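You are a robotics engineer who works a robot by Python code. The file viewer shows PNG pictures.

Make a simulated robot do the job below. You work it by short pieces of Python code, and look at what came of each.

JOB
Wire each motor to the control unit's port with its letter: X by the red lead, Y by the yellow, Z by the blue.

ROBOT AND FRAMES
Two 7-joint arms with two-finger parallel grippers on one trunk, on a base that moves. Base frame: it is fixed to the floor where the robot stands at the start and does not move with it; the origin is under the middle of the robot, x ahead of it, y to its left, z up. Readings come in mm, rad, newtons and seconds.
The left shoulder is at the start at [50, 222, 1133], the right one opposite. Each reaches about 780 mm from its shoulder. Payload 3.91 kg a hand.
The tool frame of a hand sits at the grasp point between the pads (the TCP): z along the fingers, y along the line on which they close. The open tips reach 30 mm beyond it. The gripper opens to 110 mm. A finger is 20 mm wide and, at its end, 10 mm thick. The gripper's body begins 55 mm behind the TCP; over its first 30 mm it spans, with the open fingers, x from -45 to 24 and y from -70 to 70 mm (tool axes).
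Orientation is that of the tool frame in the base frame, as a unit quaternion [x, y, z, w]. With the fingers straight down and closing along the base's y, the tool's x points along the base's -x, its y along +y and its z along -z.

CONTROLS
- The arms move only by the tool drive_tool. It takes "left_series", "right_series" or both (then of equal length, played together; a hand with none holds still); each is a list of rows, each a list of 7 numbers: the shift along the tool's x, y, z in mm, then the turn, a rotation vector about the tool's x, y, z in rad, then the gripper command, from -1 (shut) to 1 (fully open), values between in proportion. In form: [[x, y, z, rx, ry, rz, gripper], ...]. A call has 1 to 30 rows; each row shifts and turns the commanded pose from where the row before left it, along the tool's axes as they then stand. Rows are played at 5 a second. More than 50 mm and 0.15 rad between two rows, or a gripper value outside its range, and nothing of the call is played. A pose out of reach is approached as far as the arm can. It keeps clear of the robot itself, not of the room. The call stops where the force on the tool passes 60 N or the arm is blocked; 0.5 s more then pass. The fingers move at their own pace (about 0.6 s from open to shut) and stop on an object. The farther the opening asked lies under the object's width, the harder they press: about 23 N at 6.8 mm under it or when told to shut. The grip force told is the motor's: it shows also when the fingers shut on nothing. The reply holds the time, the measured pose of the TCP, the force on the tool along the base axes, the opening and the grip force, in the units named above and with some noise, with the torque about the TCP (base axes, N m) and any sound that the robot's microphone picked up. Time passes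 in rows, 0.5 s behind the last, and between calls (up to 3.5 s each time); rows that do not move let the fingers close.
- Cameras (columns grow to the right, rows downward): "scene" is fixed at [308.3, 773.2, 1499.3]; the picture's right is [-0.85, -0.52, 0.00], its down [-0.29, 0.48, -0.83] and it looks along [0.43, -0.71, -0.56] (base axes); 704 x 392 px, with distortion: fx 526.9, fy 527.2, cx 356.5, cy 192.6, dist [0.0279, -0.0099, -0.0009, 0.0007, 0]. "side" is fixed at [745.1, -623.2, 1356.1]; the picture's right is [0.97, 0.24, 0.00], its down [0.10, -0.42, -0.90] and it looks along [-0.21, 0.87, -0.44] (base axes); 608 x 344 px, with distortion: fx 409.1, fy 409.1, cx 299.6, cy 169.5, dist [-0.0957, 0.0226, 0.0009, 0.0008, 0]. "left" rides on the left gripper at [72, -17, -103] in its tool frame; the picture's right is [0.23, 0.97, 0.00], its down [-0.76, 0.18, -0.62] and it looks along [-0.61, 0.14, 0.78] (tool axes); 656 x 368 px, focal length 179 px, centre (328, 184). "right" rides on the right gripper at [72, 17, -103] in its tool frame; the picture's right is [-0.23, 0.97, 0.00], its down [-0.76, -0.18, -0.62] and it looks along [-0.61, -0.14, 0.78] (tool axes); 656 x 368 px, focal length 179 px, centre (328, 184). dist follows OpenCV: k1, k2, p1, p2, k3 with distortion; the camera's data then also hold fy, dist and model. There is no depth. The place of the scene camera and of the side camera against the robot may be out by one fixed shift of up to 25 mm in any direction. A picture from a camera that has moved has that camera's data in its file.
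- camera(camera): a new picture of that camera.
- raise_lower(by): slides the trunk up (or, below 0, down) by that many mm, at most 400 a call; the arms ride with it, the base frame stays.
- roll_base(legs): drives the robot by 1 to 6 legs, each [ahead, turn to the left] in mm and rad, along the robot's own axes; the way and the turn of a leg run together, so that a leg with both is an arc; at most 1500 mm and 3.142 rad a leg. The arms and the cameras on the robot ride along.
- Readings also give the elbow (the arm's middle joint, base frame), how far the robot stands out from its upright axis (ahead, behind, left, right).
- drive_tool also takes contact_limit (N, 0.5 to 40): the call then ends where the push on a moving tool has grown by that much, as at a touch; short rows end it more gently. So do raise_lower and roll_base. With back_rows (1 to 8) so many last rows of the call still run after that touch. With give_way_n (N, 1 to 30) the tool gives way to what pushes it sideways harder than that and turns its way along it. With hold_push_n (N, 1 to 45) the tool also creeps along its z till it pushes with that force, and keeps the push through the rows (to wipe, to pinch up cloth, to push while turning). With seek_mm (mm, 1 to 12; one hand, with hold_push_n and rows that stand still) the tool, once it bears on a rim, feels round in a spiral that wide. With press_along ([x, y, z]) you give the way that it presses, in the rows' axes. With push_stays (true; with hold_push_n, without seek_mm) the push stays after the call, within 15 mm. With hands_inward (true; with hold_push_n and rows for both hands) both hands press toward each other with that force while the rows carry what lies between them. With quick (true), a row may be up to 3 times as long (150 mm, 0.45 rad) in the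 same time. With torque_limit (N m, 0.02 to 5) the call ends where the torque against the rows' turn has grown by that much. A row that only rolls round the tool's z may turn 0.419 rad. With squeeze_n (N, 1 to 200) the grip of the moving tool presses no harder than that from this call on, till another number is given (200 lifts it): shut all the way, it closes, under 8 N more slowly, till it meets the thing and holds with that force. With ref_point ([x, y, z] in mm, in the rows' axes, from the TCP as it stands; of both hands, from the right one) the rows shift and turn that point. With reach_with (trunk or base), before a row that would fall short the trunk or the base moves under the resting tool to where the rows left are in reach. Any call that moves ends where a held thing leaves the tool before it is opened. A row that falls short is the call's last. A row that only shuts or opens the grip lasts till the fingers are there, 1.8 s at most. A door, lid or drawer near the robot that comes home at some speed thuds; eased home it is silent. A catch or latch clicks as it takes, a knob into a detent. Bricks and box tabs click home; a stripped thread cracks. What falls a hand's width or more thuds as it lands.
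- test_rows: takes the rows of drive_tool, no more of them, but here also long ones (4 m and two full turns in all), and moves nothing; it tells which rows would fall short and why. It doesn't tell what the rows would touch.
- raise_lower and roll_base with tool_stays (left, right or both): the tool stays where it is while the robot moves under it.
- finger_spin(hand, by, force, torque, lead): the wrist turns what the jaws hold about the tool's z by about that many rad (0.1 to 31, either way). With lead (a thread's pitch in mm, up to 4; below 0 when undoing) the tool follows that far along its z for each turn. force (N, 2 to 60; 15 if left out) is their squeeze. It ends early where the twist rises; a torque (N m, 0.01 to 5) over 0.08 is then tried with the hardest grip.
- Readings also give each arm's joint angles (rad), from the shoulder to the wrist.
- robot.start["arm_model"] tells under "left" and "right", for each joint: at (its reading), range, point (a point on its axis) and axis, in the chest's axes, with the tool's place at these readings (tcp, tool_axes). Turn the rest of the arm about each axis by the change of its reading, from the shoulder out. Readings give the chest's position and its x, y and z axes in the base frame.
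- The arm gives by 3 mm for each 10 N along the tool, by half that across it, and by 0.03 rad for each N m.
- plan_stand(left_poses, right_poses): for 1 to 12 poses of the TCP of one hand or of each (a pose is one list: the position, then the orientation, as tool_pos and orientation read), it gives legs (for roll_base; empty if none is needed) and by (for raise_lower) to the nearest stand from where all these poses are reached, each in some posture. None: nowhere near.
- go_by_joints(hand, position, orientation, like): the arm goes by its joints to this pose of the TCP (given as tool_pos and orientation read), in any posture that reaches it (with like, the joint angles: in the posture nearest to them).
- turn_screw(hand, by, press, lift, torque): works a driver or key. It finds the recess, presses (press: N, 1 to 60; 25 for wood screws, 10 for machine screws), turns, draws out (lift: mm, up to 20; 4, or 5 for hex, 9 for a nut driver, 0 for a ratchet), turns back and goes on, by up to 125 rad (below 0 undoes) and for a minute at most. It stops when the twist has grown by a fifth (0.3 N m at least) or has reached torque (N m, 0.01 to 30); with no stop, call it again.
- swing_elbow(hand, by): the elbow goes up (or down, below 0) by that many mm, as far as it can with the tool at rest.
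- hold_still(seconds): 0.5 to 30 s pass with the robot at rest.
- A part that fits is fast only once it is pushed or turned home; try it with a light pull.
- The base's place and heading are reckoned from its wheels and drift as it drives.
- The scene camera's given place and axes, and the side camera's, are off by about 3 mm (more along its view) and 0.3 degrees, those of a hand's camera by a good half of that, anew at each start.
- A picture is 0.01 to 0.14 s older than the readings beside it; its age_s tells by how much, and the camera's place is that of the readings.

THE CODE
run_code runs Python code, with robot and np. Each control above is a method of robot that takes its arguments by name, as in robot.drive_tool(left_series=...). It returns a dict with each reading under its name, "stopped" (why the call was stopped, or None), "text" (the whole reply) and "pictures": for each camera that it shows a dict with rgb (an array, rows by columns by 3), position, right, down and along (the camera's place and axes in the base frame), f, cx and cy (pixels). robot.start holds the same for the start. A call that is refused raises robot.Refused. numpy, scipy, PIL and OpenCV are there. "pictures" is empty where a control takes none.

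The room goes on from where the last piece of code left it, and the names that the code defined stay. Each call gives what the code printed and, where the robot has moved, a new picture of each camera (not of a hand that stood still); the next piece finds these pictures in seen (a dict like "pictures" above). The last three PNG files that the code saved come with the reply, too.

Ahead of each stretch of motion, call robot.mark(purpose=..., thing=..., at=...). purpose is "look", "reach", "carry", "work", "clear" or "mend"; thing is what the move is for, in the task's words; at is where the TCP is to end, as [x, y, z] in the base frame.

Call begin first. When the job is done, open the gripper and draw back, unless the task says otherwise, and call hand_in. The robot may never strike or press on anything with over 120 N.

Request:
begin()

```text
The code runs in /workdir/runs/start0.
clock: 0.0
left_tool_pos: [347.6, 204.0, 1199.7]
left_orientation: [0.0, 1.0, -0.001, 0.0]
left_wrist_force: [-0.1, 0.5, 0.5]
left_torque: [0.01, -0.03, 0.0]
left_gripper_width: 110.3
left_grip_force: 0.1
left_joint angles: [2.173, 0.836, -1.429, 1.81, -0.991, 2.011, -2.004]
left_elbow: [225.6, 427.9, 1256.7]
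right_tool_pos: [382.0, -132.1, 1176.8]
right_orientation: [-0.001, 1.0, 0.0, 0.001]
right_wrist_force: [0.2, 0.3, -0.7]
right_torque: [0.02, 0.01, -0.01]
right_gripper_width: 109.9
right_grip_force: 0.0
right_joint angles: [2.051, 0.609, -1.396, 1.709, -1.089, 1.937, -1.915]
right_elbow: [274.1, -373.9, 1256.4]
trunk travel left (down, up): [-375.0, 107.0]
robot x, y, heading: [1.1, 0.2, -0.001]
stands out: [426.0, 293.0, 495.0, 441.0]
chest position: [0.3, 0.2, 1133.1]
chest axes: [[1.0, 0.0, 0.0], [0.0, 1.0, 0.0], [0.0, 0.0, 1.0]]
at 0 s; pictures: scene, right, left, side
```

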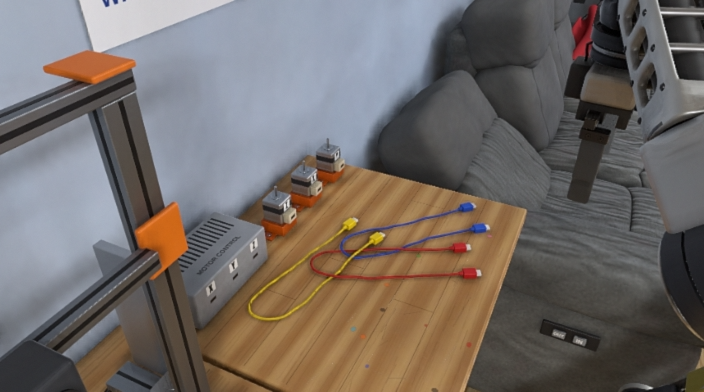

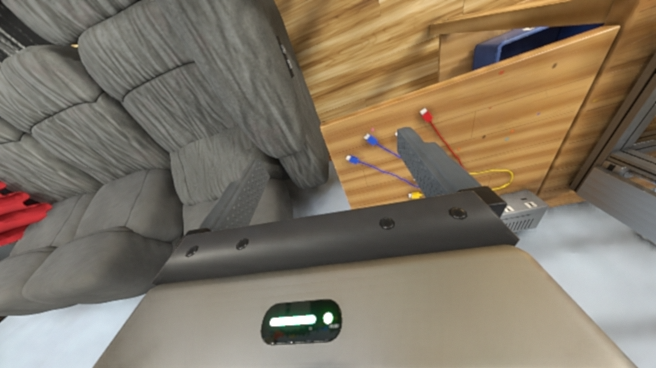

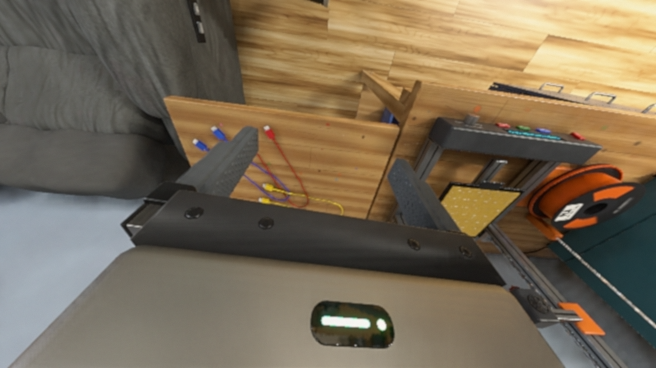

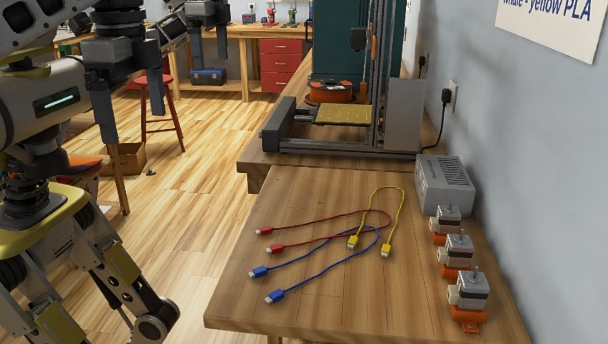

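```python
import numpy as np, cv2
from PIL import Image
print(robot.start.keys())
for k,v in robot.start['pictures'].items():
    print(k, {a:(b if a!='rgb' else b.shape) for a,b in v.items()})
print(robot.start['arm_model'])
def zoom(rgb, box, s, name):
    x0,y0,x1,y1=box
    im=Image.fromarray(rgb[y0:y1,x0:x1]).resize((int((x1-x0)*s),int((y1-y0)*s)),Image.BICUBIC)
    im.save(name)
P=robot.start['pictures']
zoom(P['scene']['rgb'],(170,120,370,340),5,'a.png')
zoom(P['scene']['rgb'],(300,180,520,330),5,'b.png')
zoom(P['side']['rgb'],(230,140,520,344),4,'c.png')
```

```text
dict_keys(['stopped', 'text', 'clock', 'left_tool_pos', 'left_orientation', 'left_wrist_force', 'left_torque', 'left_gripper_width', 'left_grip_force', 'left_joint angles', 'left_elbow', 'right_tool_pos', 'right_orientation', 'right_wrist_force', 'right_torque', 'right_gripper_width', 'right_grip_force', 'right_joint angles', 'right_elbow', 'trunk travel left (down, up)', 'robot x, y, heading', 'stands out', 'chest position', 'chest axes', 'pictures', 'arm_model'])
scene {'position': array([ 308.3,  773.2, 1499.3]), 'right': array([-0.8532, -0.5216,  0.    ]), 'down': array([-0.293 ,  0.4792, -0.8274]), 'along': array([ 0.4316, -0.7059, -0.5616]), 'f': 526.9, 'cx': 356.5, 'cy': 192.6, 'fy': 527.2, 'dist': array([ 0.0279, -0.0099, -0.0009,  0.0007,  0.    ]), 'model': 'radial', 'age_s': 0.078, 'rgb': (392, 704, 3)}
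right {'position': array([ 309. , -115.9, 1278.8]), 'right': array([0.2271, 0.9738, 0.0011]), 'down': array([ 0.7616, -0.1783,  0.6231]), 'along': array([ 0.6069, -0.1406, -0.7821]), 'f': 178.9, 'cx': 328.0, 'cy': 184.0, 'age_s': 0.037, 'rgb': (368, 656, 3)}
left {'position': array([ 275.4,  185.9, 1303.3]), 'right': array([-2.273e-01,  9.739e-01,  9.000e-04]), 'down': array([0.7625, 0.1774, 0.6222]), 'along': array([ 0.6057,  0.1421, -0.7829]), 'f': 178.9, 'cx': 328.0, 'cy': 184.0, 'age_s': 0.043, 'rgb': (368, 656, 3)}
side {'position': array([ 745.1, -623.2, 1356.1]), 'right': array([0.9719, 0.2355, 0.    ]), 'down': array([ 0.1029, -0.4248, -0.8994]), 'along': array([-0.2118,  0.8741, -0.4371]), 'f': 409.1, 'cx': 299.6, 'cy': 169.5, 'fy': 409.1, 'dist': array([-0.0957,  0.0226,  0.0009,  0.0008,  0.    ]), 'model': 'radial', 'age_s': 0.086, 'rgb': (344, 608, 3)}
{'left': {'at': [2.17224, 0.83566, -1.42995, 1.8106, -0.99117, 2.00992, -2.00399], 'range': [[-1.15192, 2.96706], [-0.40143, 2.56563], [-2.56563, 2.56563], [0.03491, 2.51327], [-2.86234, 2.86234], [-2.00713, 2.00713], [-3.00197, 3.00197]], 'point': [[50.0, 157.8, 0.0], [50.0, 222.2, 0.0], [99.4, 288.5, 33.9], [225.1, 429.7, 123.5], [273.3, 365.3, 172.7], [347.7, 204.4, 256.1], [347.7, 204.4, 201.1]], 'axis': [[0.0, -1.0, 0.0], [-0.5658, 0.0, 0.8246], [-0.553, -0.7418, -0.3794], [0.646, -0.0941, -0.7575], [-0.3798, 0.8212, -0.4259], [0.9078, 0.4194, -0.0009], [0.0005, 0.0011, 1.0]], 'slides': [False, False, False, False, False, False, False], 'tcp': [347.6, 204.2, 66.1], 'tool_axes': [[-1.0, 0.0005, 0.0005], [0.0005, 1.0, -0.0011], [-0.0005, -0.0011, -1.0]]}, 'right': {'at': [2.05111, 0.60929, -1.39609, 1.7092, -1.08926, 1.93714, -1.91515], 'range': [[-1.15192, 2.96706], [-0.40143, 2.56563], [-2.56563, 2.56563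], [0.03491, 2.51327], [-2.86234, 2.86234], [-2.00713, 2.00713], [-3.00197, 3.00197]], 'point': [[50.0, -157.8, 0.0], [50.0, -222.2, 0.0], [114.9, -273.3, 33.8], [274.8, -376.4, 121.0], [319.4, -304.5, 162.7], [381.2, -132.4, 232.9], [381.2, -132.4, 177.9]], 'axis': [[0.0, -1.0, 0.0], [0.462, 0.0, -0.8869], [0.7273, -0.5723, 0.3789], [-0.5432, -0.1425, 0.8275], [0.3152, 0.8788, 0.3582], [-0.9413, 0.3376, -0.0001], [0.0001, 0.0, -1.0]], 'slides': [False, False, False, False, False, False, False], 'tcp': [381.2, -132.4, 42.9], 'tool_axes': [[-1.0, 0.0001, -0.0001], [0.0001, 1.0, 0.0], [0.0001, 0.0, -1.0]]}}
at 0 s; pictures: a.png, b.png, c.png
```

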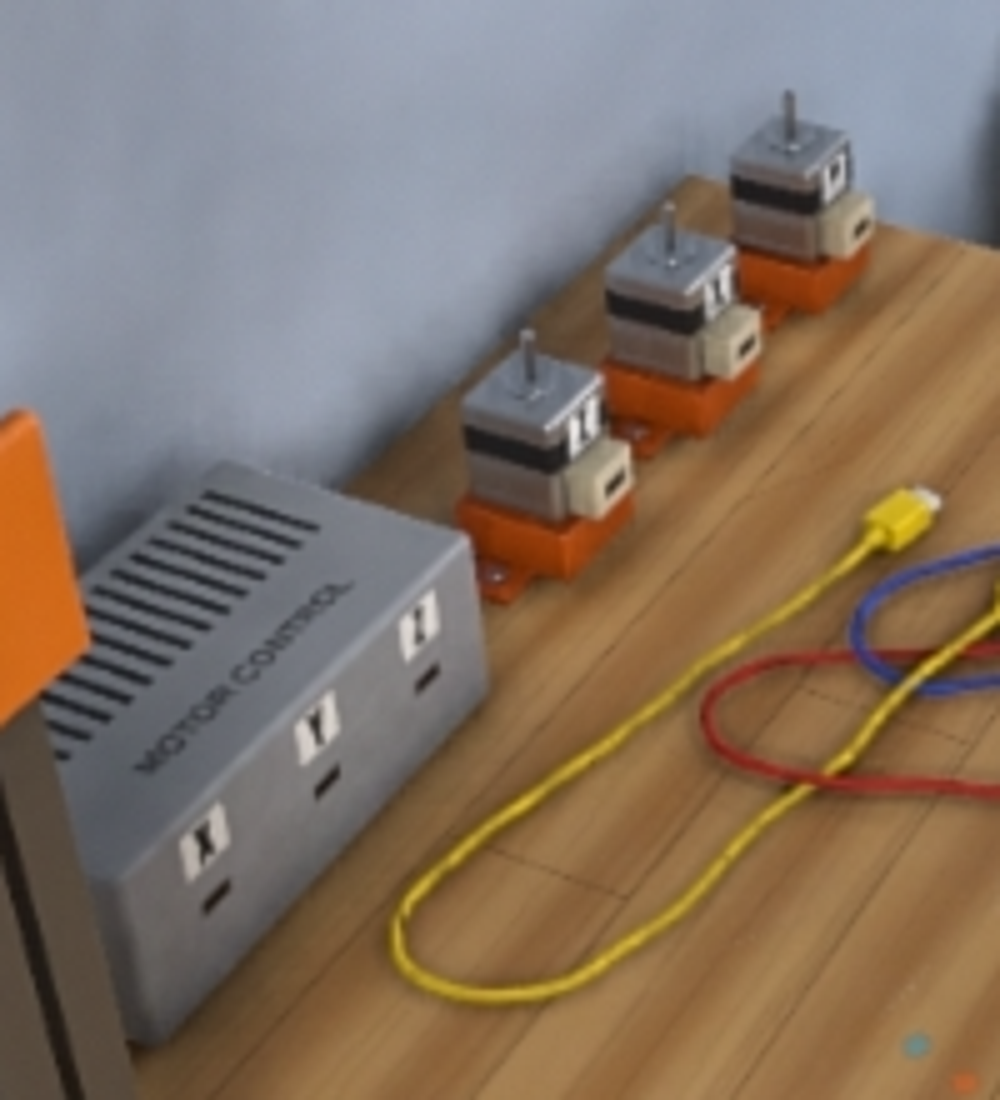

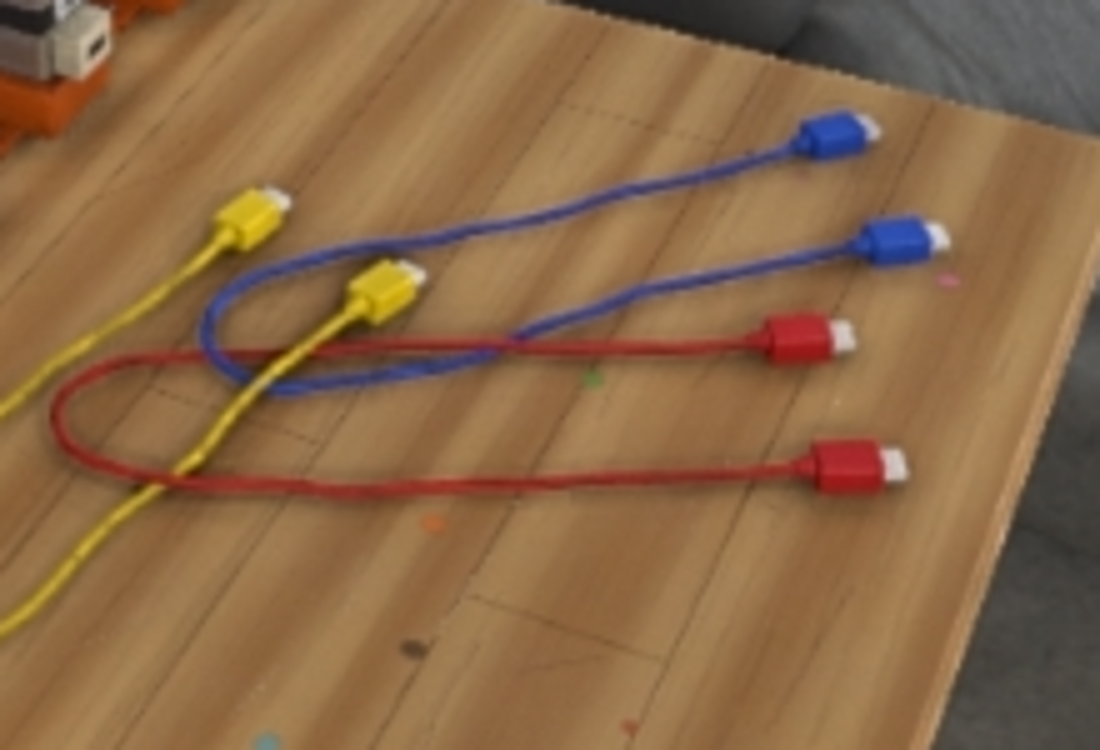

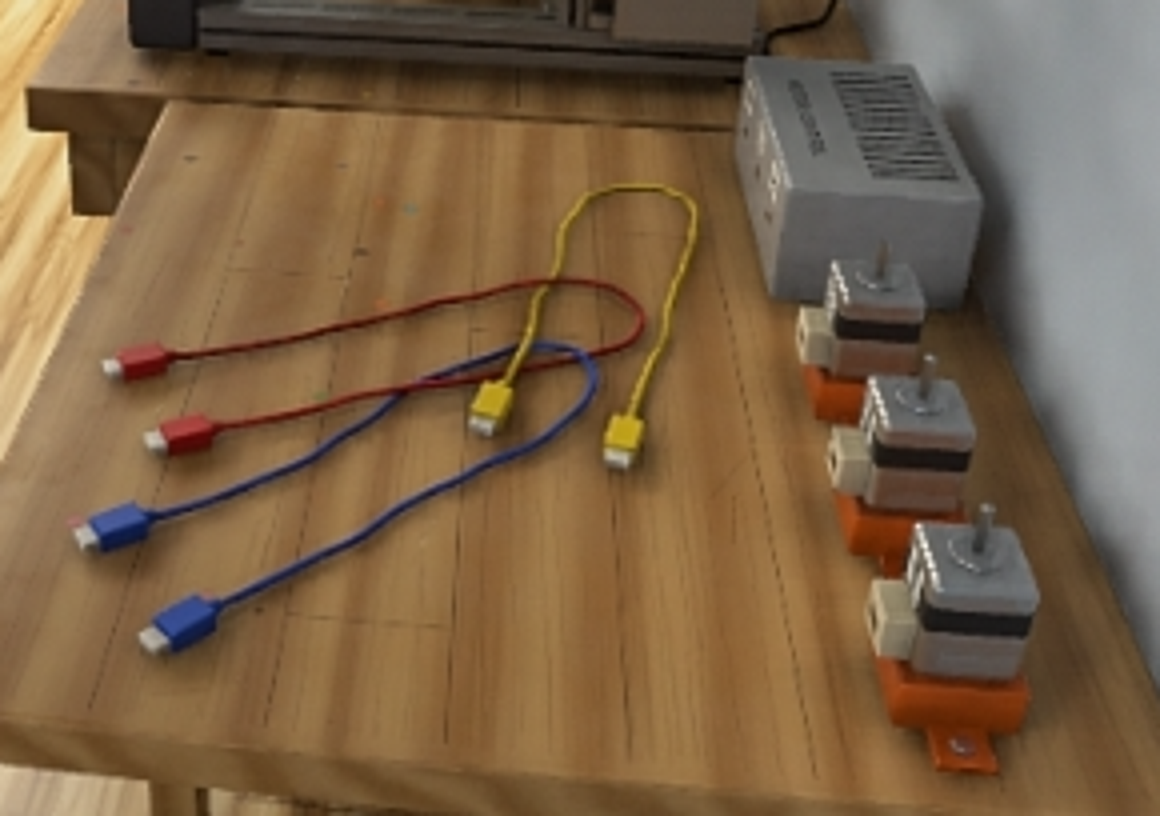

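```python
def avgpic(cam,n=8):
    acc=None
    for i in range(n):
        r=robot.camera(camera=cam); p=r['pictures'][cam]
        acc=p['rgb'].astype(float) if acc is None else acc+p['rgb']
    q=dict(p); q['rgb']=np.clip(acc/n+0.5,0,255).astype(np.uint8); return q
S0={c:avgpic(c,8) for c in ['scene','side']}
def zoom(rgb, box, s, name, grid=0, pts=None):
    x0,y0,x1,y1=box
    im=cv2.resize(rgb[y0:y1,x0:x1],None,fx=s,fy=s,interpolation=cv2.INTER_LANCZOS4).copy()
    if grid:
        for x in range((x0//grid+1)*grid,x1,grid):
            X=int((x-x0+0.5)*s); cv2.line(im,(X,0),(X,8),(255,255,0),1); cv2.putText(im,str(x),(X-12,22),0,0.4,(255,255,0),1)
        for y in range((y0//grid+1)*grid,y1,grid):
            Y=int((y-y0+0.5)*s); cv2.line(im,(0,Y),(8,Y),(255,255,0),1); cv2.putText(im,str(y),(10,Y+4),0,0.4,(255,255,0),1)
    if pts is not None:
        for p in pts:
            cv2.drawMarker(im,(int(round((p[0]-x0+0.5)*s-0.5)),int(round((p[1]-y0+0.5)*s-0.5))),(0,255,0),cv2.MARKER_CROSS,9,1)
    Image.fromarray(im).save(name)
zoom(S0['scene']['rgb'],(255,130,355,245),9,'a.png',10)
zoom(S0['side']['rgb'],(405,145,505,340),6,'b.png',10)
zoom(S0['scene']['rgb'],(180,205,280,335),8,'c.png',10)
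print(robot.camera(camera='scene')['text'])
```

```text
taken
at 0 s; pictures: a.png, b.png, c.png
```

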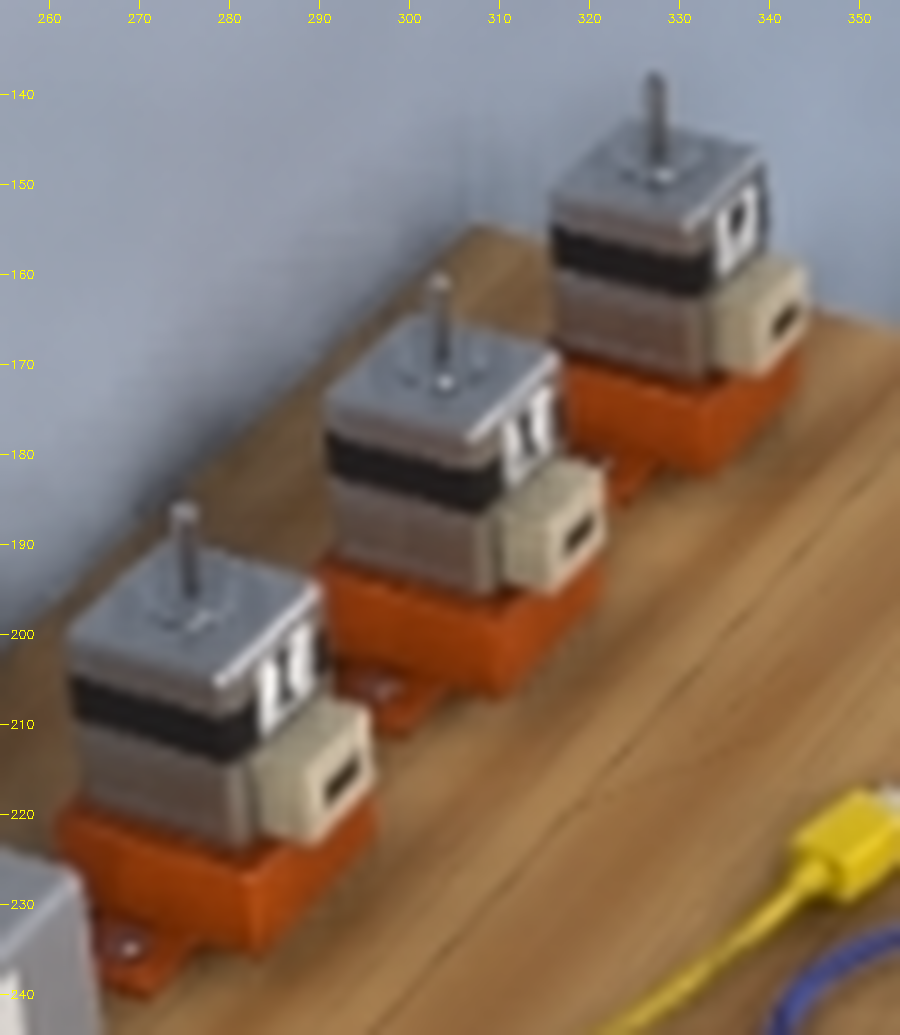

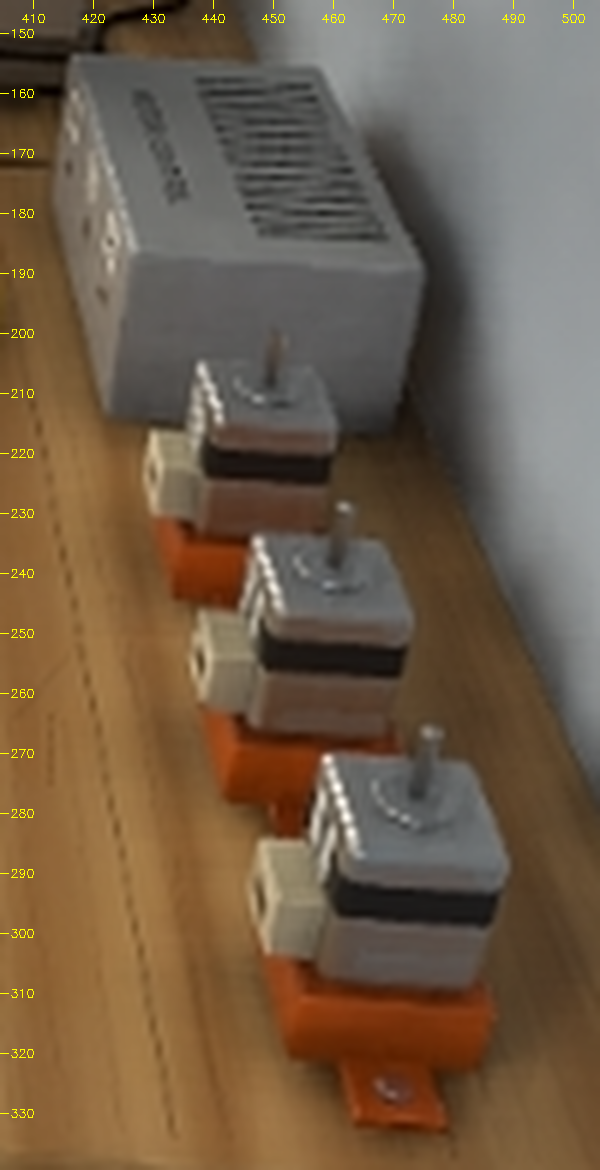

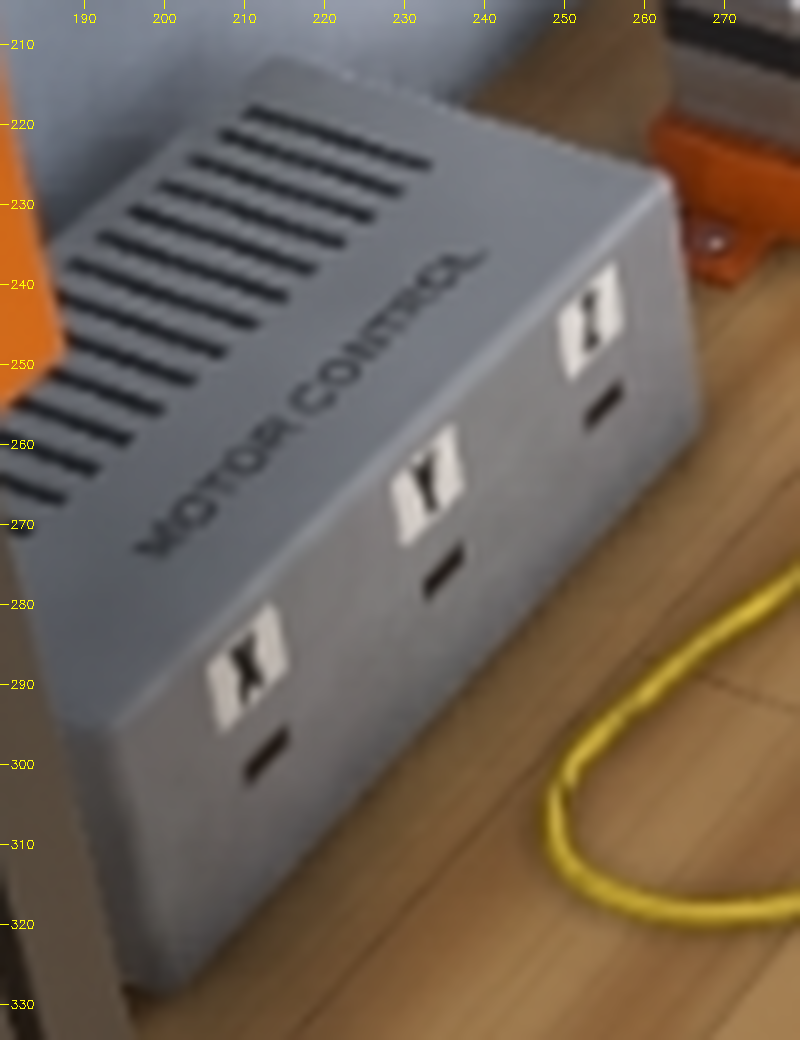

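```python
from scipy.spatial.transform import Rotation as Rot
from scipy.optimize import least_squares
def KD(p):
    K=np.array([[p['f'],0,p['cx']],[0,p.get('fy',p['f']),p['cy']],[0,0,1.]])
    return K,np.array(p.get('dist',np.zeros(5)),float)
def Rc(p):
    M=np.array([p['right'],p['down'],p['along']],float); U,_,V=np.linalg.svd(M); return U@V
def ray(p,uv):
    K,D=KD(p); n=cv2.undistortPoints(np.array([[uv]],float),K,D)[0,0]
    d=Rc(p).T@np.array([n[0],n[1],1.]); return np.array(p['position'],float),d/np.linalg.norm(d)
def proj(p,X):
    X=np.atleast_2d(np.array(X,float)); K,D=KD(p)
    Xc=(X-np.array(p['position']))@Rc(p).T
    return cv2.projectPoints(Xc,np.zeros(3),np.zeros(3),K,D)[0][:,0]
def tri(obs):
    A=np.zeros((3,3));b=np.zeros(3);rs=[ray(p,uv) for p,uv in obs]
    for o,d in rs:
        M=np.eye(3)-np.outer(d,d);A+=M;b+=M@o
    X=np.linalg.solve(A,b)
    return X,[float(np.linalg.norm(np.cross(X-o,d))) for o,d in rs]
def onz(p,uv,z):
    o,d=ray(p,uv); return o+d*(z-o[2])/d[2]
def onx(p,uv,x):
    o,d=ray(p,uv); return o+d*(x-o[0])/d[0]
np.set_printoptions(precision=1,suppress=True,linewidth=160)
sc,sd=S0['scene'],S0['side']
def a_(x,y): return (255+x/9-0.5,130+y/9-0.5)
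def b_(x,y): return (405+x/6-0.5,145+y/6-0.5)
def c_(x,y): return (180+x/8-0.5,205+y/8-0.5)
pairs={'m1':(a_(342,778),b_(153,476)),'m2':(a_(578,535),b_(199,661)),'m3':(a_(784,320),b_(261,896)),
's1':(a_(184,511),b_(277,336)),'s2':(a_(440,282),b_(345,510)),'s3':(a_(655,77),b_(432,733)),
'cX':(c_(266,757),b_(69,167)),'cY':(c_(444,571),b_(86,229)),'cZ':(c_(603,408),b_(103,295)),
'ctop':(c_(668,176),b_(137,250)),'cbot':(c_(703,424),b_(108,417)),'cback':(c_(275,52),b_(424,265))}
for k,(u,v) in pairs.items(): print(k,*tri([(sc,u),(sd,v)]))
zoom(sc['rgb'],(335,195,495,290),7,'a.png',10)
zoom(sd['rgb'],(240,215,400,312),7,'b.png',10)
```

```text
m1 [843.8 134.4 883.8] [1.3891287339445026, 1.3891287339443628]
m2 [854.   30.  883.8] [1.6562385514340678, 1.656238551433885]
m3 [864.9 -75.5 884.5] [1.5164211772544847, 1.5164211772547374]
s1 [877.2 138.1 943.1] [2.0062440432522033, 2.0062440432521766]
s2 [887.7  33.  943.4] [1.3600957700280636, 1.3600957700280638]
s3 [899.1 -72.1 944.7] [1.6990497866421592, 1.6990497866424124]
cX [817.9 378.6 883.7] [1.126947850713428, 1.1269478507131347]
cY [824.1 319.8 883.9] [1.2041860886341986, 1.2041860886341755]
cZ [829.5 262.8 884.2] [1.1571466821197798, 1.1571466821197487]
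ctop [835.7 227.7 923.3] [0.7557689767292916, 0.7557689767293007]
cbot [834.9 226.8 850.2] [1.1455908694155557, 1.1455908694157588]
cback [941.7 239.8 924.1] [1.0974811869527639, 1.0974811869528576]
at 0 s; pictures: a.png, b.png
```

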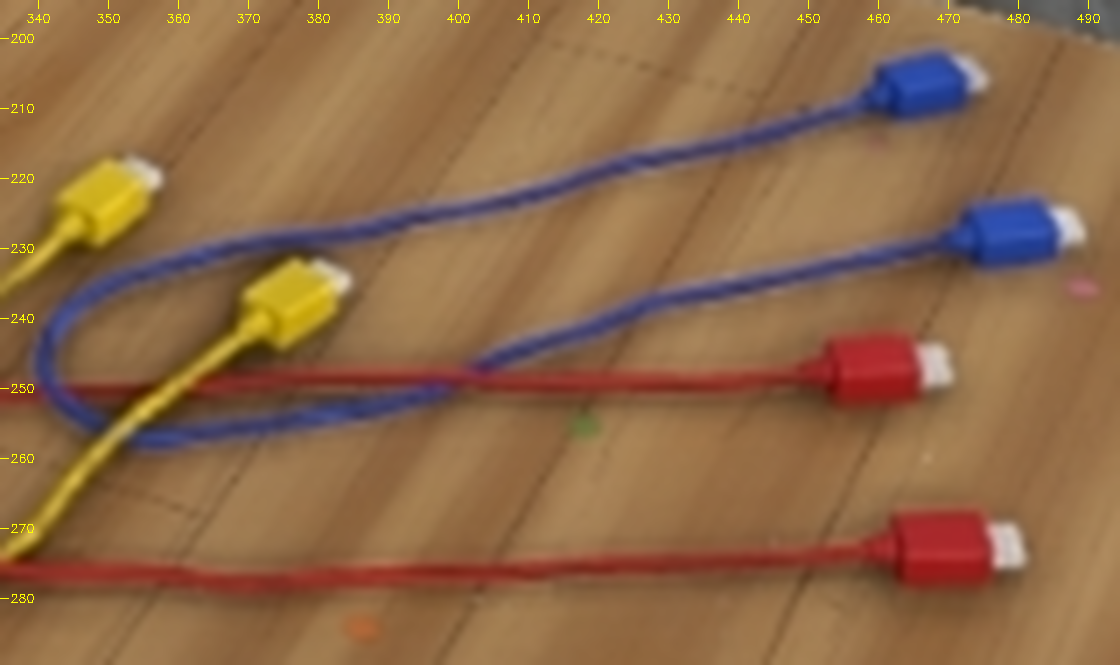

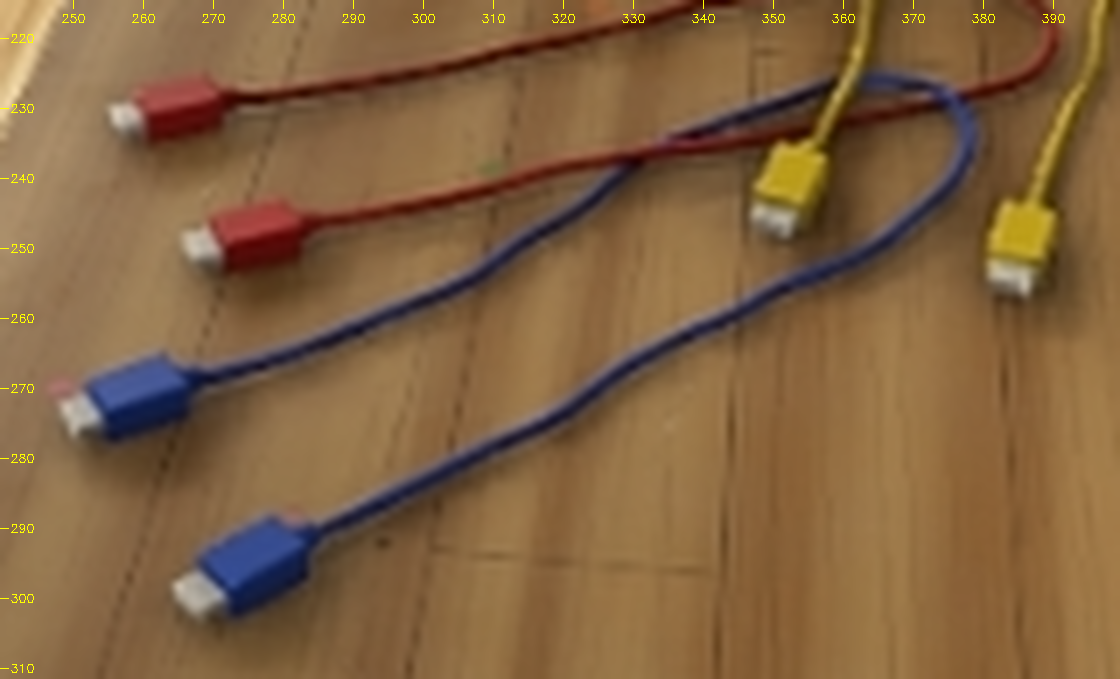

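```python
def a_(x,y): return (335+x/7-0.5,195+y/7-0.5)
def b_(x,y): return (240+x/7-0.5,215+y/7-0.5)
pl={'R1':dict(tip=(a_(1010,545),b_(124,118)),body=(a_(942,548),b_(180,106)),neck=(a_(872,549),b_(238,100))),
'R2':dict(tip=(a_(936,366),b_(201,246)),body=(a_(873,369),b_(256,235)),neck=(a_(805,372),b_(316,223))),
'B1':dict(tip=(a_(1068,227),b_(80,413)),body=(a_(1012,232),b_(140,397)),neck=(a_(950,240),b_(204,379))),
'B2':dict(tip=(a_(971,75),b_(198,596)),body=(a_(922,85),b_(256,566)),neck=(a_(866,99),b_(318,534))),
'Y1':dict(tip=(a_(332,277),b_(774,218)),body=(a_(290,303),b_(790,180)),neck=(a_(248,330),b_(820,135))),
'Y2':dict(tip=(a_(144,174),b_(1011,277)),body=(a_(103,201),b_(1022,238)),neck=(a_(64,234),b_(1038,193)))}
for k,d in pl.items():
    o={}
    for n,(u,v) in d.items():
        X,e=tri([(sc,u),(sd,v)]); o[n]=X; print(k,n,X,np.round(e[0],1))
    dd=o['tip']-o['neck']; print('   dir',np.degrees(np.arctan2(dd[1],dd[0])))
def topview(p,z,xr=(380,1000),yr=(-200,520),s=1.5):
    xs=np.arange(xr[1],xr[0],-1/s); ys=np.arange(yr[1],yr[0],-1/s)
    Y,X=np.meshgrid(ys,xs); uv=proj(p,np.c_[X.ravel(),Y.ravel(),np.full(X.size,z)]).astype(np.float32)
    im=cv2.remap(p['rgb'],uv[:,0].reshape(X.shape),uv[:,1].reshape(X.shape),cv2.INTER_CUBIC)
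    st=50 if s<3 else 10
    for x in range(int(xr[0]//st+1)*st,int(xr[1]),st):
        r=int((xr[1]-x)*s); cv2.line(im,(0,r),(10,r),(255,255,255),1); cv2.putText(im,str(x),(12,r+4),0,0.4,(255,255,255),1)
    for y in range(int(yr[0]//st+1)*st,int(yr[1]),st):
        c=int((yr[1]-y)*s); cv2.line(im,(c,0),(c,10),(255,255,255),1); cv2.putText(im,str(y),(c-12,22),0,0.4,(255,255,255),1)
    return im
Image.fromarray(topview(sc,853)).save('a.png');Image.fromarray(topview(sd,853)).save('b.png')
```

```text
R1 tip [485.8  64.2 854.2] 0.9
R1 body [500.3  74.4 854.3] 0.6
R1 neck [515.9  83.1 853.3] 0.3
   dir -147.80979826438946
R2 tip [528.    8.  854.5] 0.6
R2 body [541.9  17.5 854.1] 0.9
R2 neck [557.1  27.7 853.6] 1.0
   dir -145.8640852127425
B1 tip [518.8 -69.1 854.6] 0.7
B1 body [531.8 -58.8 854.3] 0.4
B1 neck [545.8 -46.9 853.7] 0.3
   dir -140.58499493010854
B2 tip [ 569.4 -125.7  854.1] 0.8
B2 body [ 580.  -112.6  854.4] 0.5
B2 neck [591.7 -97.7 854.1] 0.5
   dir -128.59748721054953
Y1 tip [685.7  59.9 854.6] 0.5
Y1 body [688.5  77.7 856.2] 1.0
Y1 neck [693.   97.  859.3] 1.1
   dir -101.0629436206807
Y2 tip [754.8  47.2 854.9] 0.7
Y2 body [757.2  65.3 855.8] 1.0
Y2 neck [759.2  85.3 857.3] 0.5
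   dir -96.4772171714079
at 0 s; pictures: a.png, b.png
```

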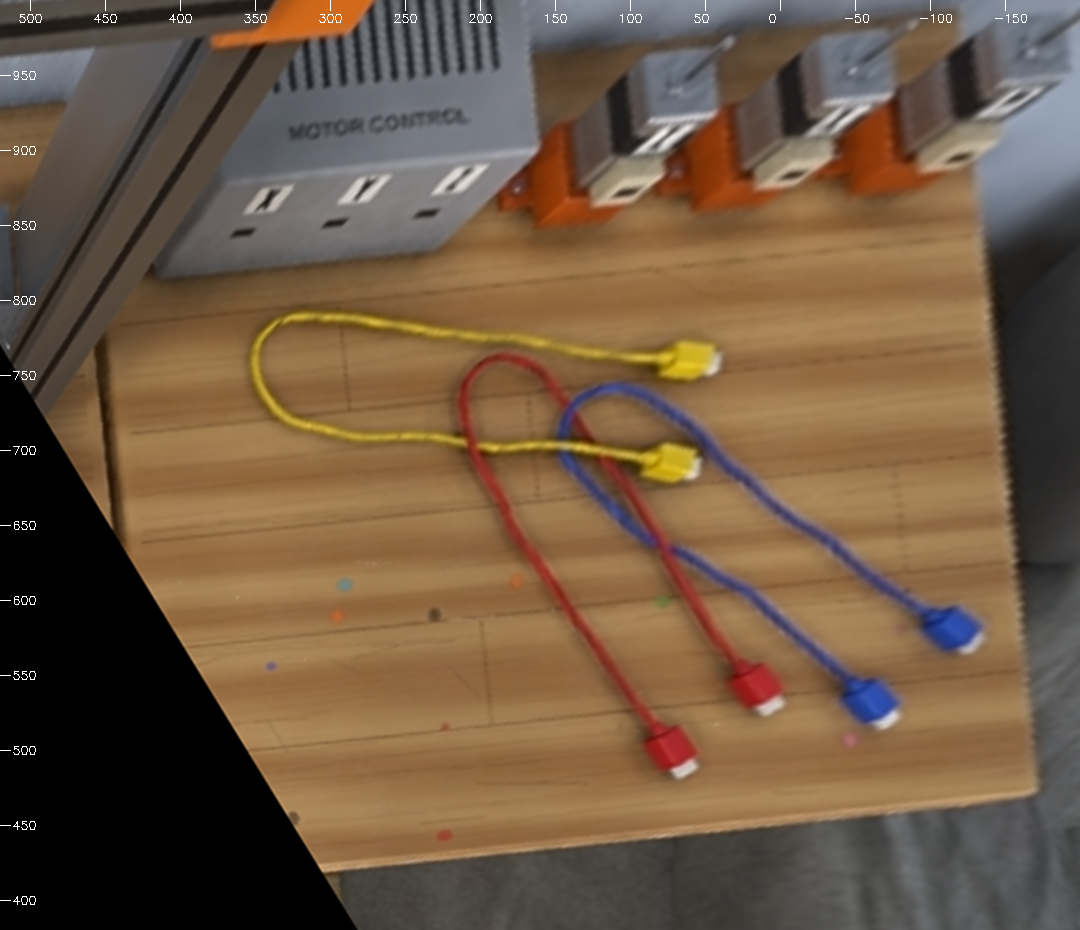

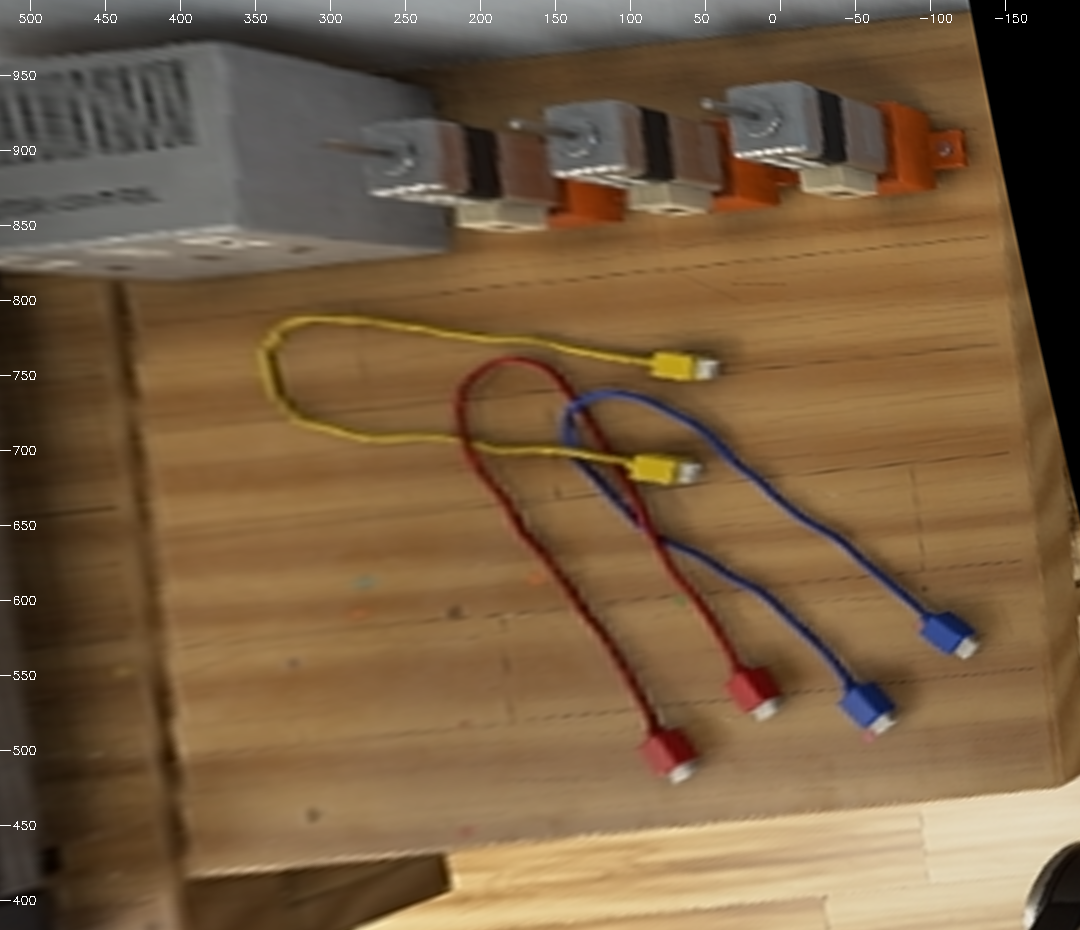

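```python
zoom(sd['rgb'],(0,0,320,344),3,'a.png',20)
zoom(P['right']['rgb'],(300,0,656,260),3,'b.png',20)
zoom(P['left']['rgb'],(140,0,560,260),3,'c.png',20)
def Rtool(yaw,tilt=0.,roll=0.):
    # yaw: direction of -x tool (plug direction), tilt: fingers lean forward
    R0=np.diag([-1.,1,-1])
    return Rot.from_euler('z',yaw,degrees=True).as_matrix()@Rot.from_euler('x',roll,degrees=True).as_matrix()@Rot.from_euler('y',-tilt,degrees=True).as_matrix()@R0
def pose(p,R): return [float(x) for x in p]+[float(x) for x in Rot.from_matrix(R).as_quat()]
print(Rtool(0,30))
ports={'cX':[817.9,378.6,884],'cY':[824.1,319.8,884],'cZ':[829.5,262.8,884],'m1':[843.8,134.4,884],'m2':[854,30,884],'m3':[864.9,-75.5,884]}
plugs={'R1':([500.3,74.4,854.3],-147),'R2':([541.9,17.5,854],-146),'B1':([531.8,-58.8,854.3],-140),'B2':([580,-112.6,854.4],-129),'Y1':([688.5,77.7,855],-101),'Y2':([757.2,65.3,855],-96)}
for tilt in (0,20,30):
    def tp(p,yaw,back=0):
        R=Rtool(yaw,tilt); u=np.array([np.cos(np.radians(yaw)),np.sin(np.radians(yaw)),0])
        return pose(np.array(p)-R[:,2]*25-u*back,R)
    pp=[tp(v,6,12) for v in ports.values()]; gg=[tp(*v) for v in plugs.values()]
    print('tilt',tilt)
    for nm,kw in (('right all',dict(right_poses=pp+gg)),('left all',dict(left_poses=pp+gg)),('both',dict(left_poses=pp[:3]+[gg[1],gg[3],gg[5]],right_poses=pp[3:]+[gg[0],gg[2],gg[4]]))):
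        try:
            r=robot.plan_stand(**kw); print(nm,r['text'] if isinstance(r,dict) else r)
        except Exception as e: print(nm,e)
```

```text
[[-0.9  0.   0.5]
 [ 0.   1.   0. ]
 [-0.5  0.  -0.9]]
tilt 0
right all legs: None
by: None
left all legs: [[0.0, 0.244], [309.2, 0.0], [0.0, -0.768]]
by: -200.0
both legs: None
by: None
tilt 20
right all legs: [[0.0, 0.785], [212.1, 0.0], [0.0, 0.262]]
by: 100.0
left all legs: [[0.0, 0.321], [237.2, 0.0], [0.0, -0.845]]
by: 0.0
both legs: [[0.0, 0.244], [309.2, 0.0], [0.0, -0.244]]
by: 0.0
tilt 30
right all legs: [[0.0, 0.785], [212.1, 0.0], [0.0, 0.262]]
by: 0.0
left all legs: [[0.0, 0.321], [237.2, 0.0], [0.0, -0.845]]
by: 0.0
both legs: [[0.0, 0.244], [309.2, 0.0], [0.0, -0.244]]
by: 0.0
at 0 s; pictures: scene, side, a.png, b.png, c.png
```

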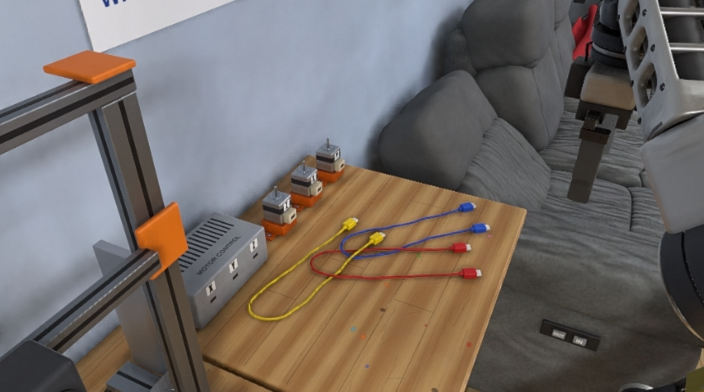

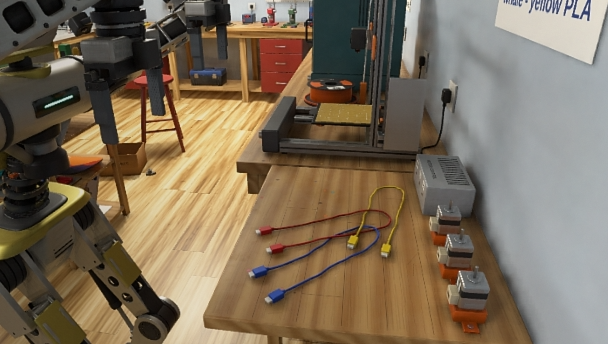

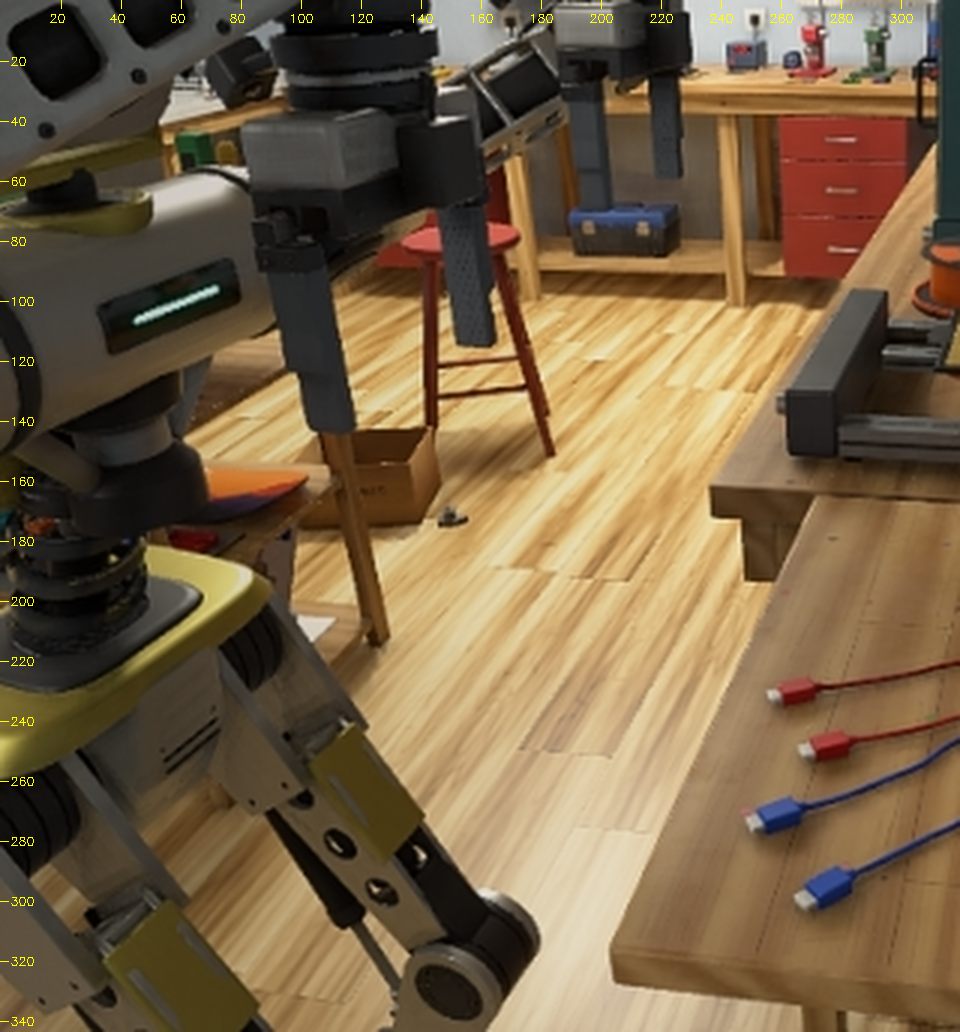

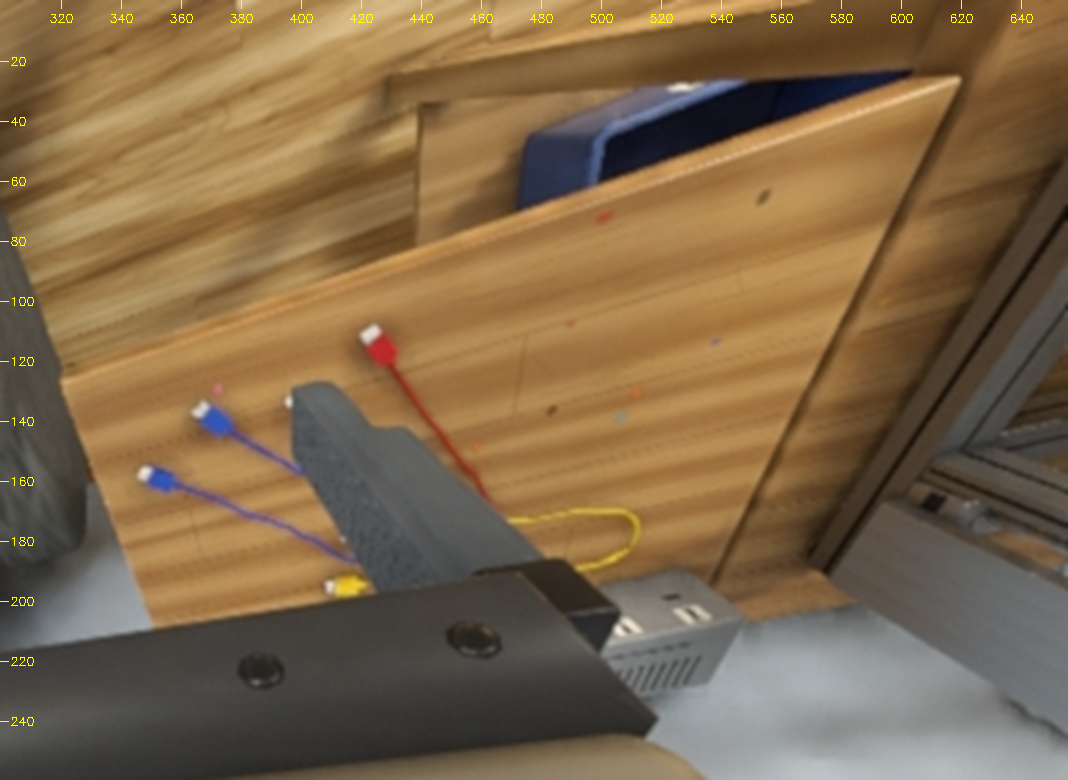

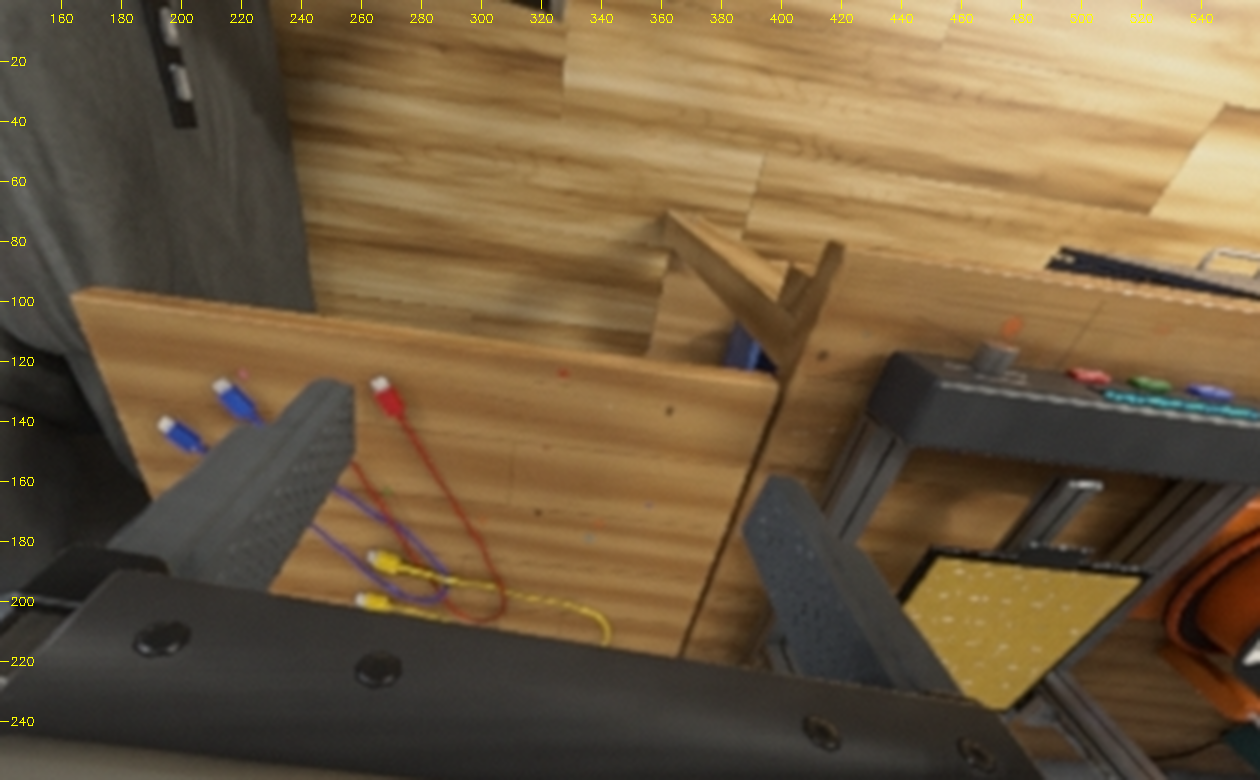

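```python
H0={c:avgpic(c,5) for c in ['left','right']}
def colmask(rgb,c):
    h=cv2.cvtColor(rgb,cv2.COLOR_RGB2HSV).astype(int);H,S,V=h[...,0],h[...,1],h[...,2]
    if c=='R': return ((H<5)|(H>172))&(S>140)
    if c=='B': return (H>103)&(H<125)&(S>120)
    if c=='Y': return (H>22)&(H<33)&(S>170)
def b_(x,y): return (300+x/3-0.5,y/3-0.5)
def c_(x,y): return (140+x/3-0.5,y/3-0.5)
L,Rr=H0['left'],H0['right']
cm={'R1':(c_(388,402),b_(379,351)),'B1':(c_(236,402),b_(215,421)),'B2':(c_(180,438),b_(161,479)),'Y1':(c_(388,561),b_(347,586)),'red dot':(c_(563,373),b_(604,216)),'dark dot':(c_(669,411),b_(763,197)),'corner':(c_(74,298),b_(63,381)),'corner2':(c_(780,381),b_(960,78)),'pink':(c_(242,374),b_(218,389))}
for k,(u,v) in cm.items():
    X,e=tri([(L,u),(Rr,v)]); print(k,X,np.round(e[0],1), (X-np.array(plugs[k][0])) if k in plugs else '')
print('leg foot',onz(L,c_(665,213),0),onz(Rr,b_(388,80),0))
print('bench corner',onz(L,c_(838,243),848))
print('sofa',onz(L,c_(315,312),0),onz(L,c_(280,20),0),onz(Rr,(327,175),0),onz(Rr,(318,110),0),onz(Rr,(275,2),0))
print('sofa tri',tri([(L,c_(181,80)),(Rr,(290,62))]))
# knee
o,d=ray(sd,(180,310)); 
for y in (100,150,200,250): print(o+d*(y-o[1])/d[1])
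Image.fromarray(topview(L,0,(-300,900),(-700,700),0.7)).save('a.png');Image.fromarray(topview(Rr,0,(-300,900),(-700,700),0.7)).save('b.png')
```

```text
R1 [495.5  77.3 850.8] 0.3 [-4.8  2.9 -3.5]
B1 [525.5 -52.7 851. ] 0.1 [-6.3  6.1 -3.3]
B2 [ 570.7 -105.5  854. ] 0.8 [-9.3  7.1 -0.4]
Y1 [724.8  71.6 838.3] 25.8 [ 36.3  -6.1 -16.7]
red dot [437.6 221.9 844.4] 0.1 
dark dot [449.7 322.8 844.5] 0.3 
corner [ 467.4 -171.2  840.8] 1.1 
corner2 [405.2 409.4 841.5] 2.9 
pink [500.6 -47.1 845.2] 0.1 
leg foot [363.8 418.5   0. ] [369.6 427.4   0. ]
bench corner [295.  398.7 848. ]
sofa [ 727.3 -294.9    0. ] [ 246.3 -327.6    0. ] [1200.9 -331.4   -0. ] [ 652.4 -265.1    0. ] [  96.8 -339.6    0. ]
sofa tri (array([ 336.5, -271.4,  447.8]), [0.4149625278564649, 0.4149625278564328])
[231.2 100.  526.3]
[195.7 150.  468.9]
[160.1 200.  411.6]
[124.6 250.  354.2]
at 0 s; pictures: a.png, b.png
```

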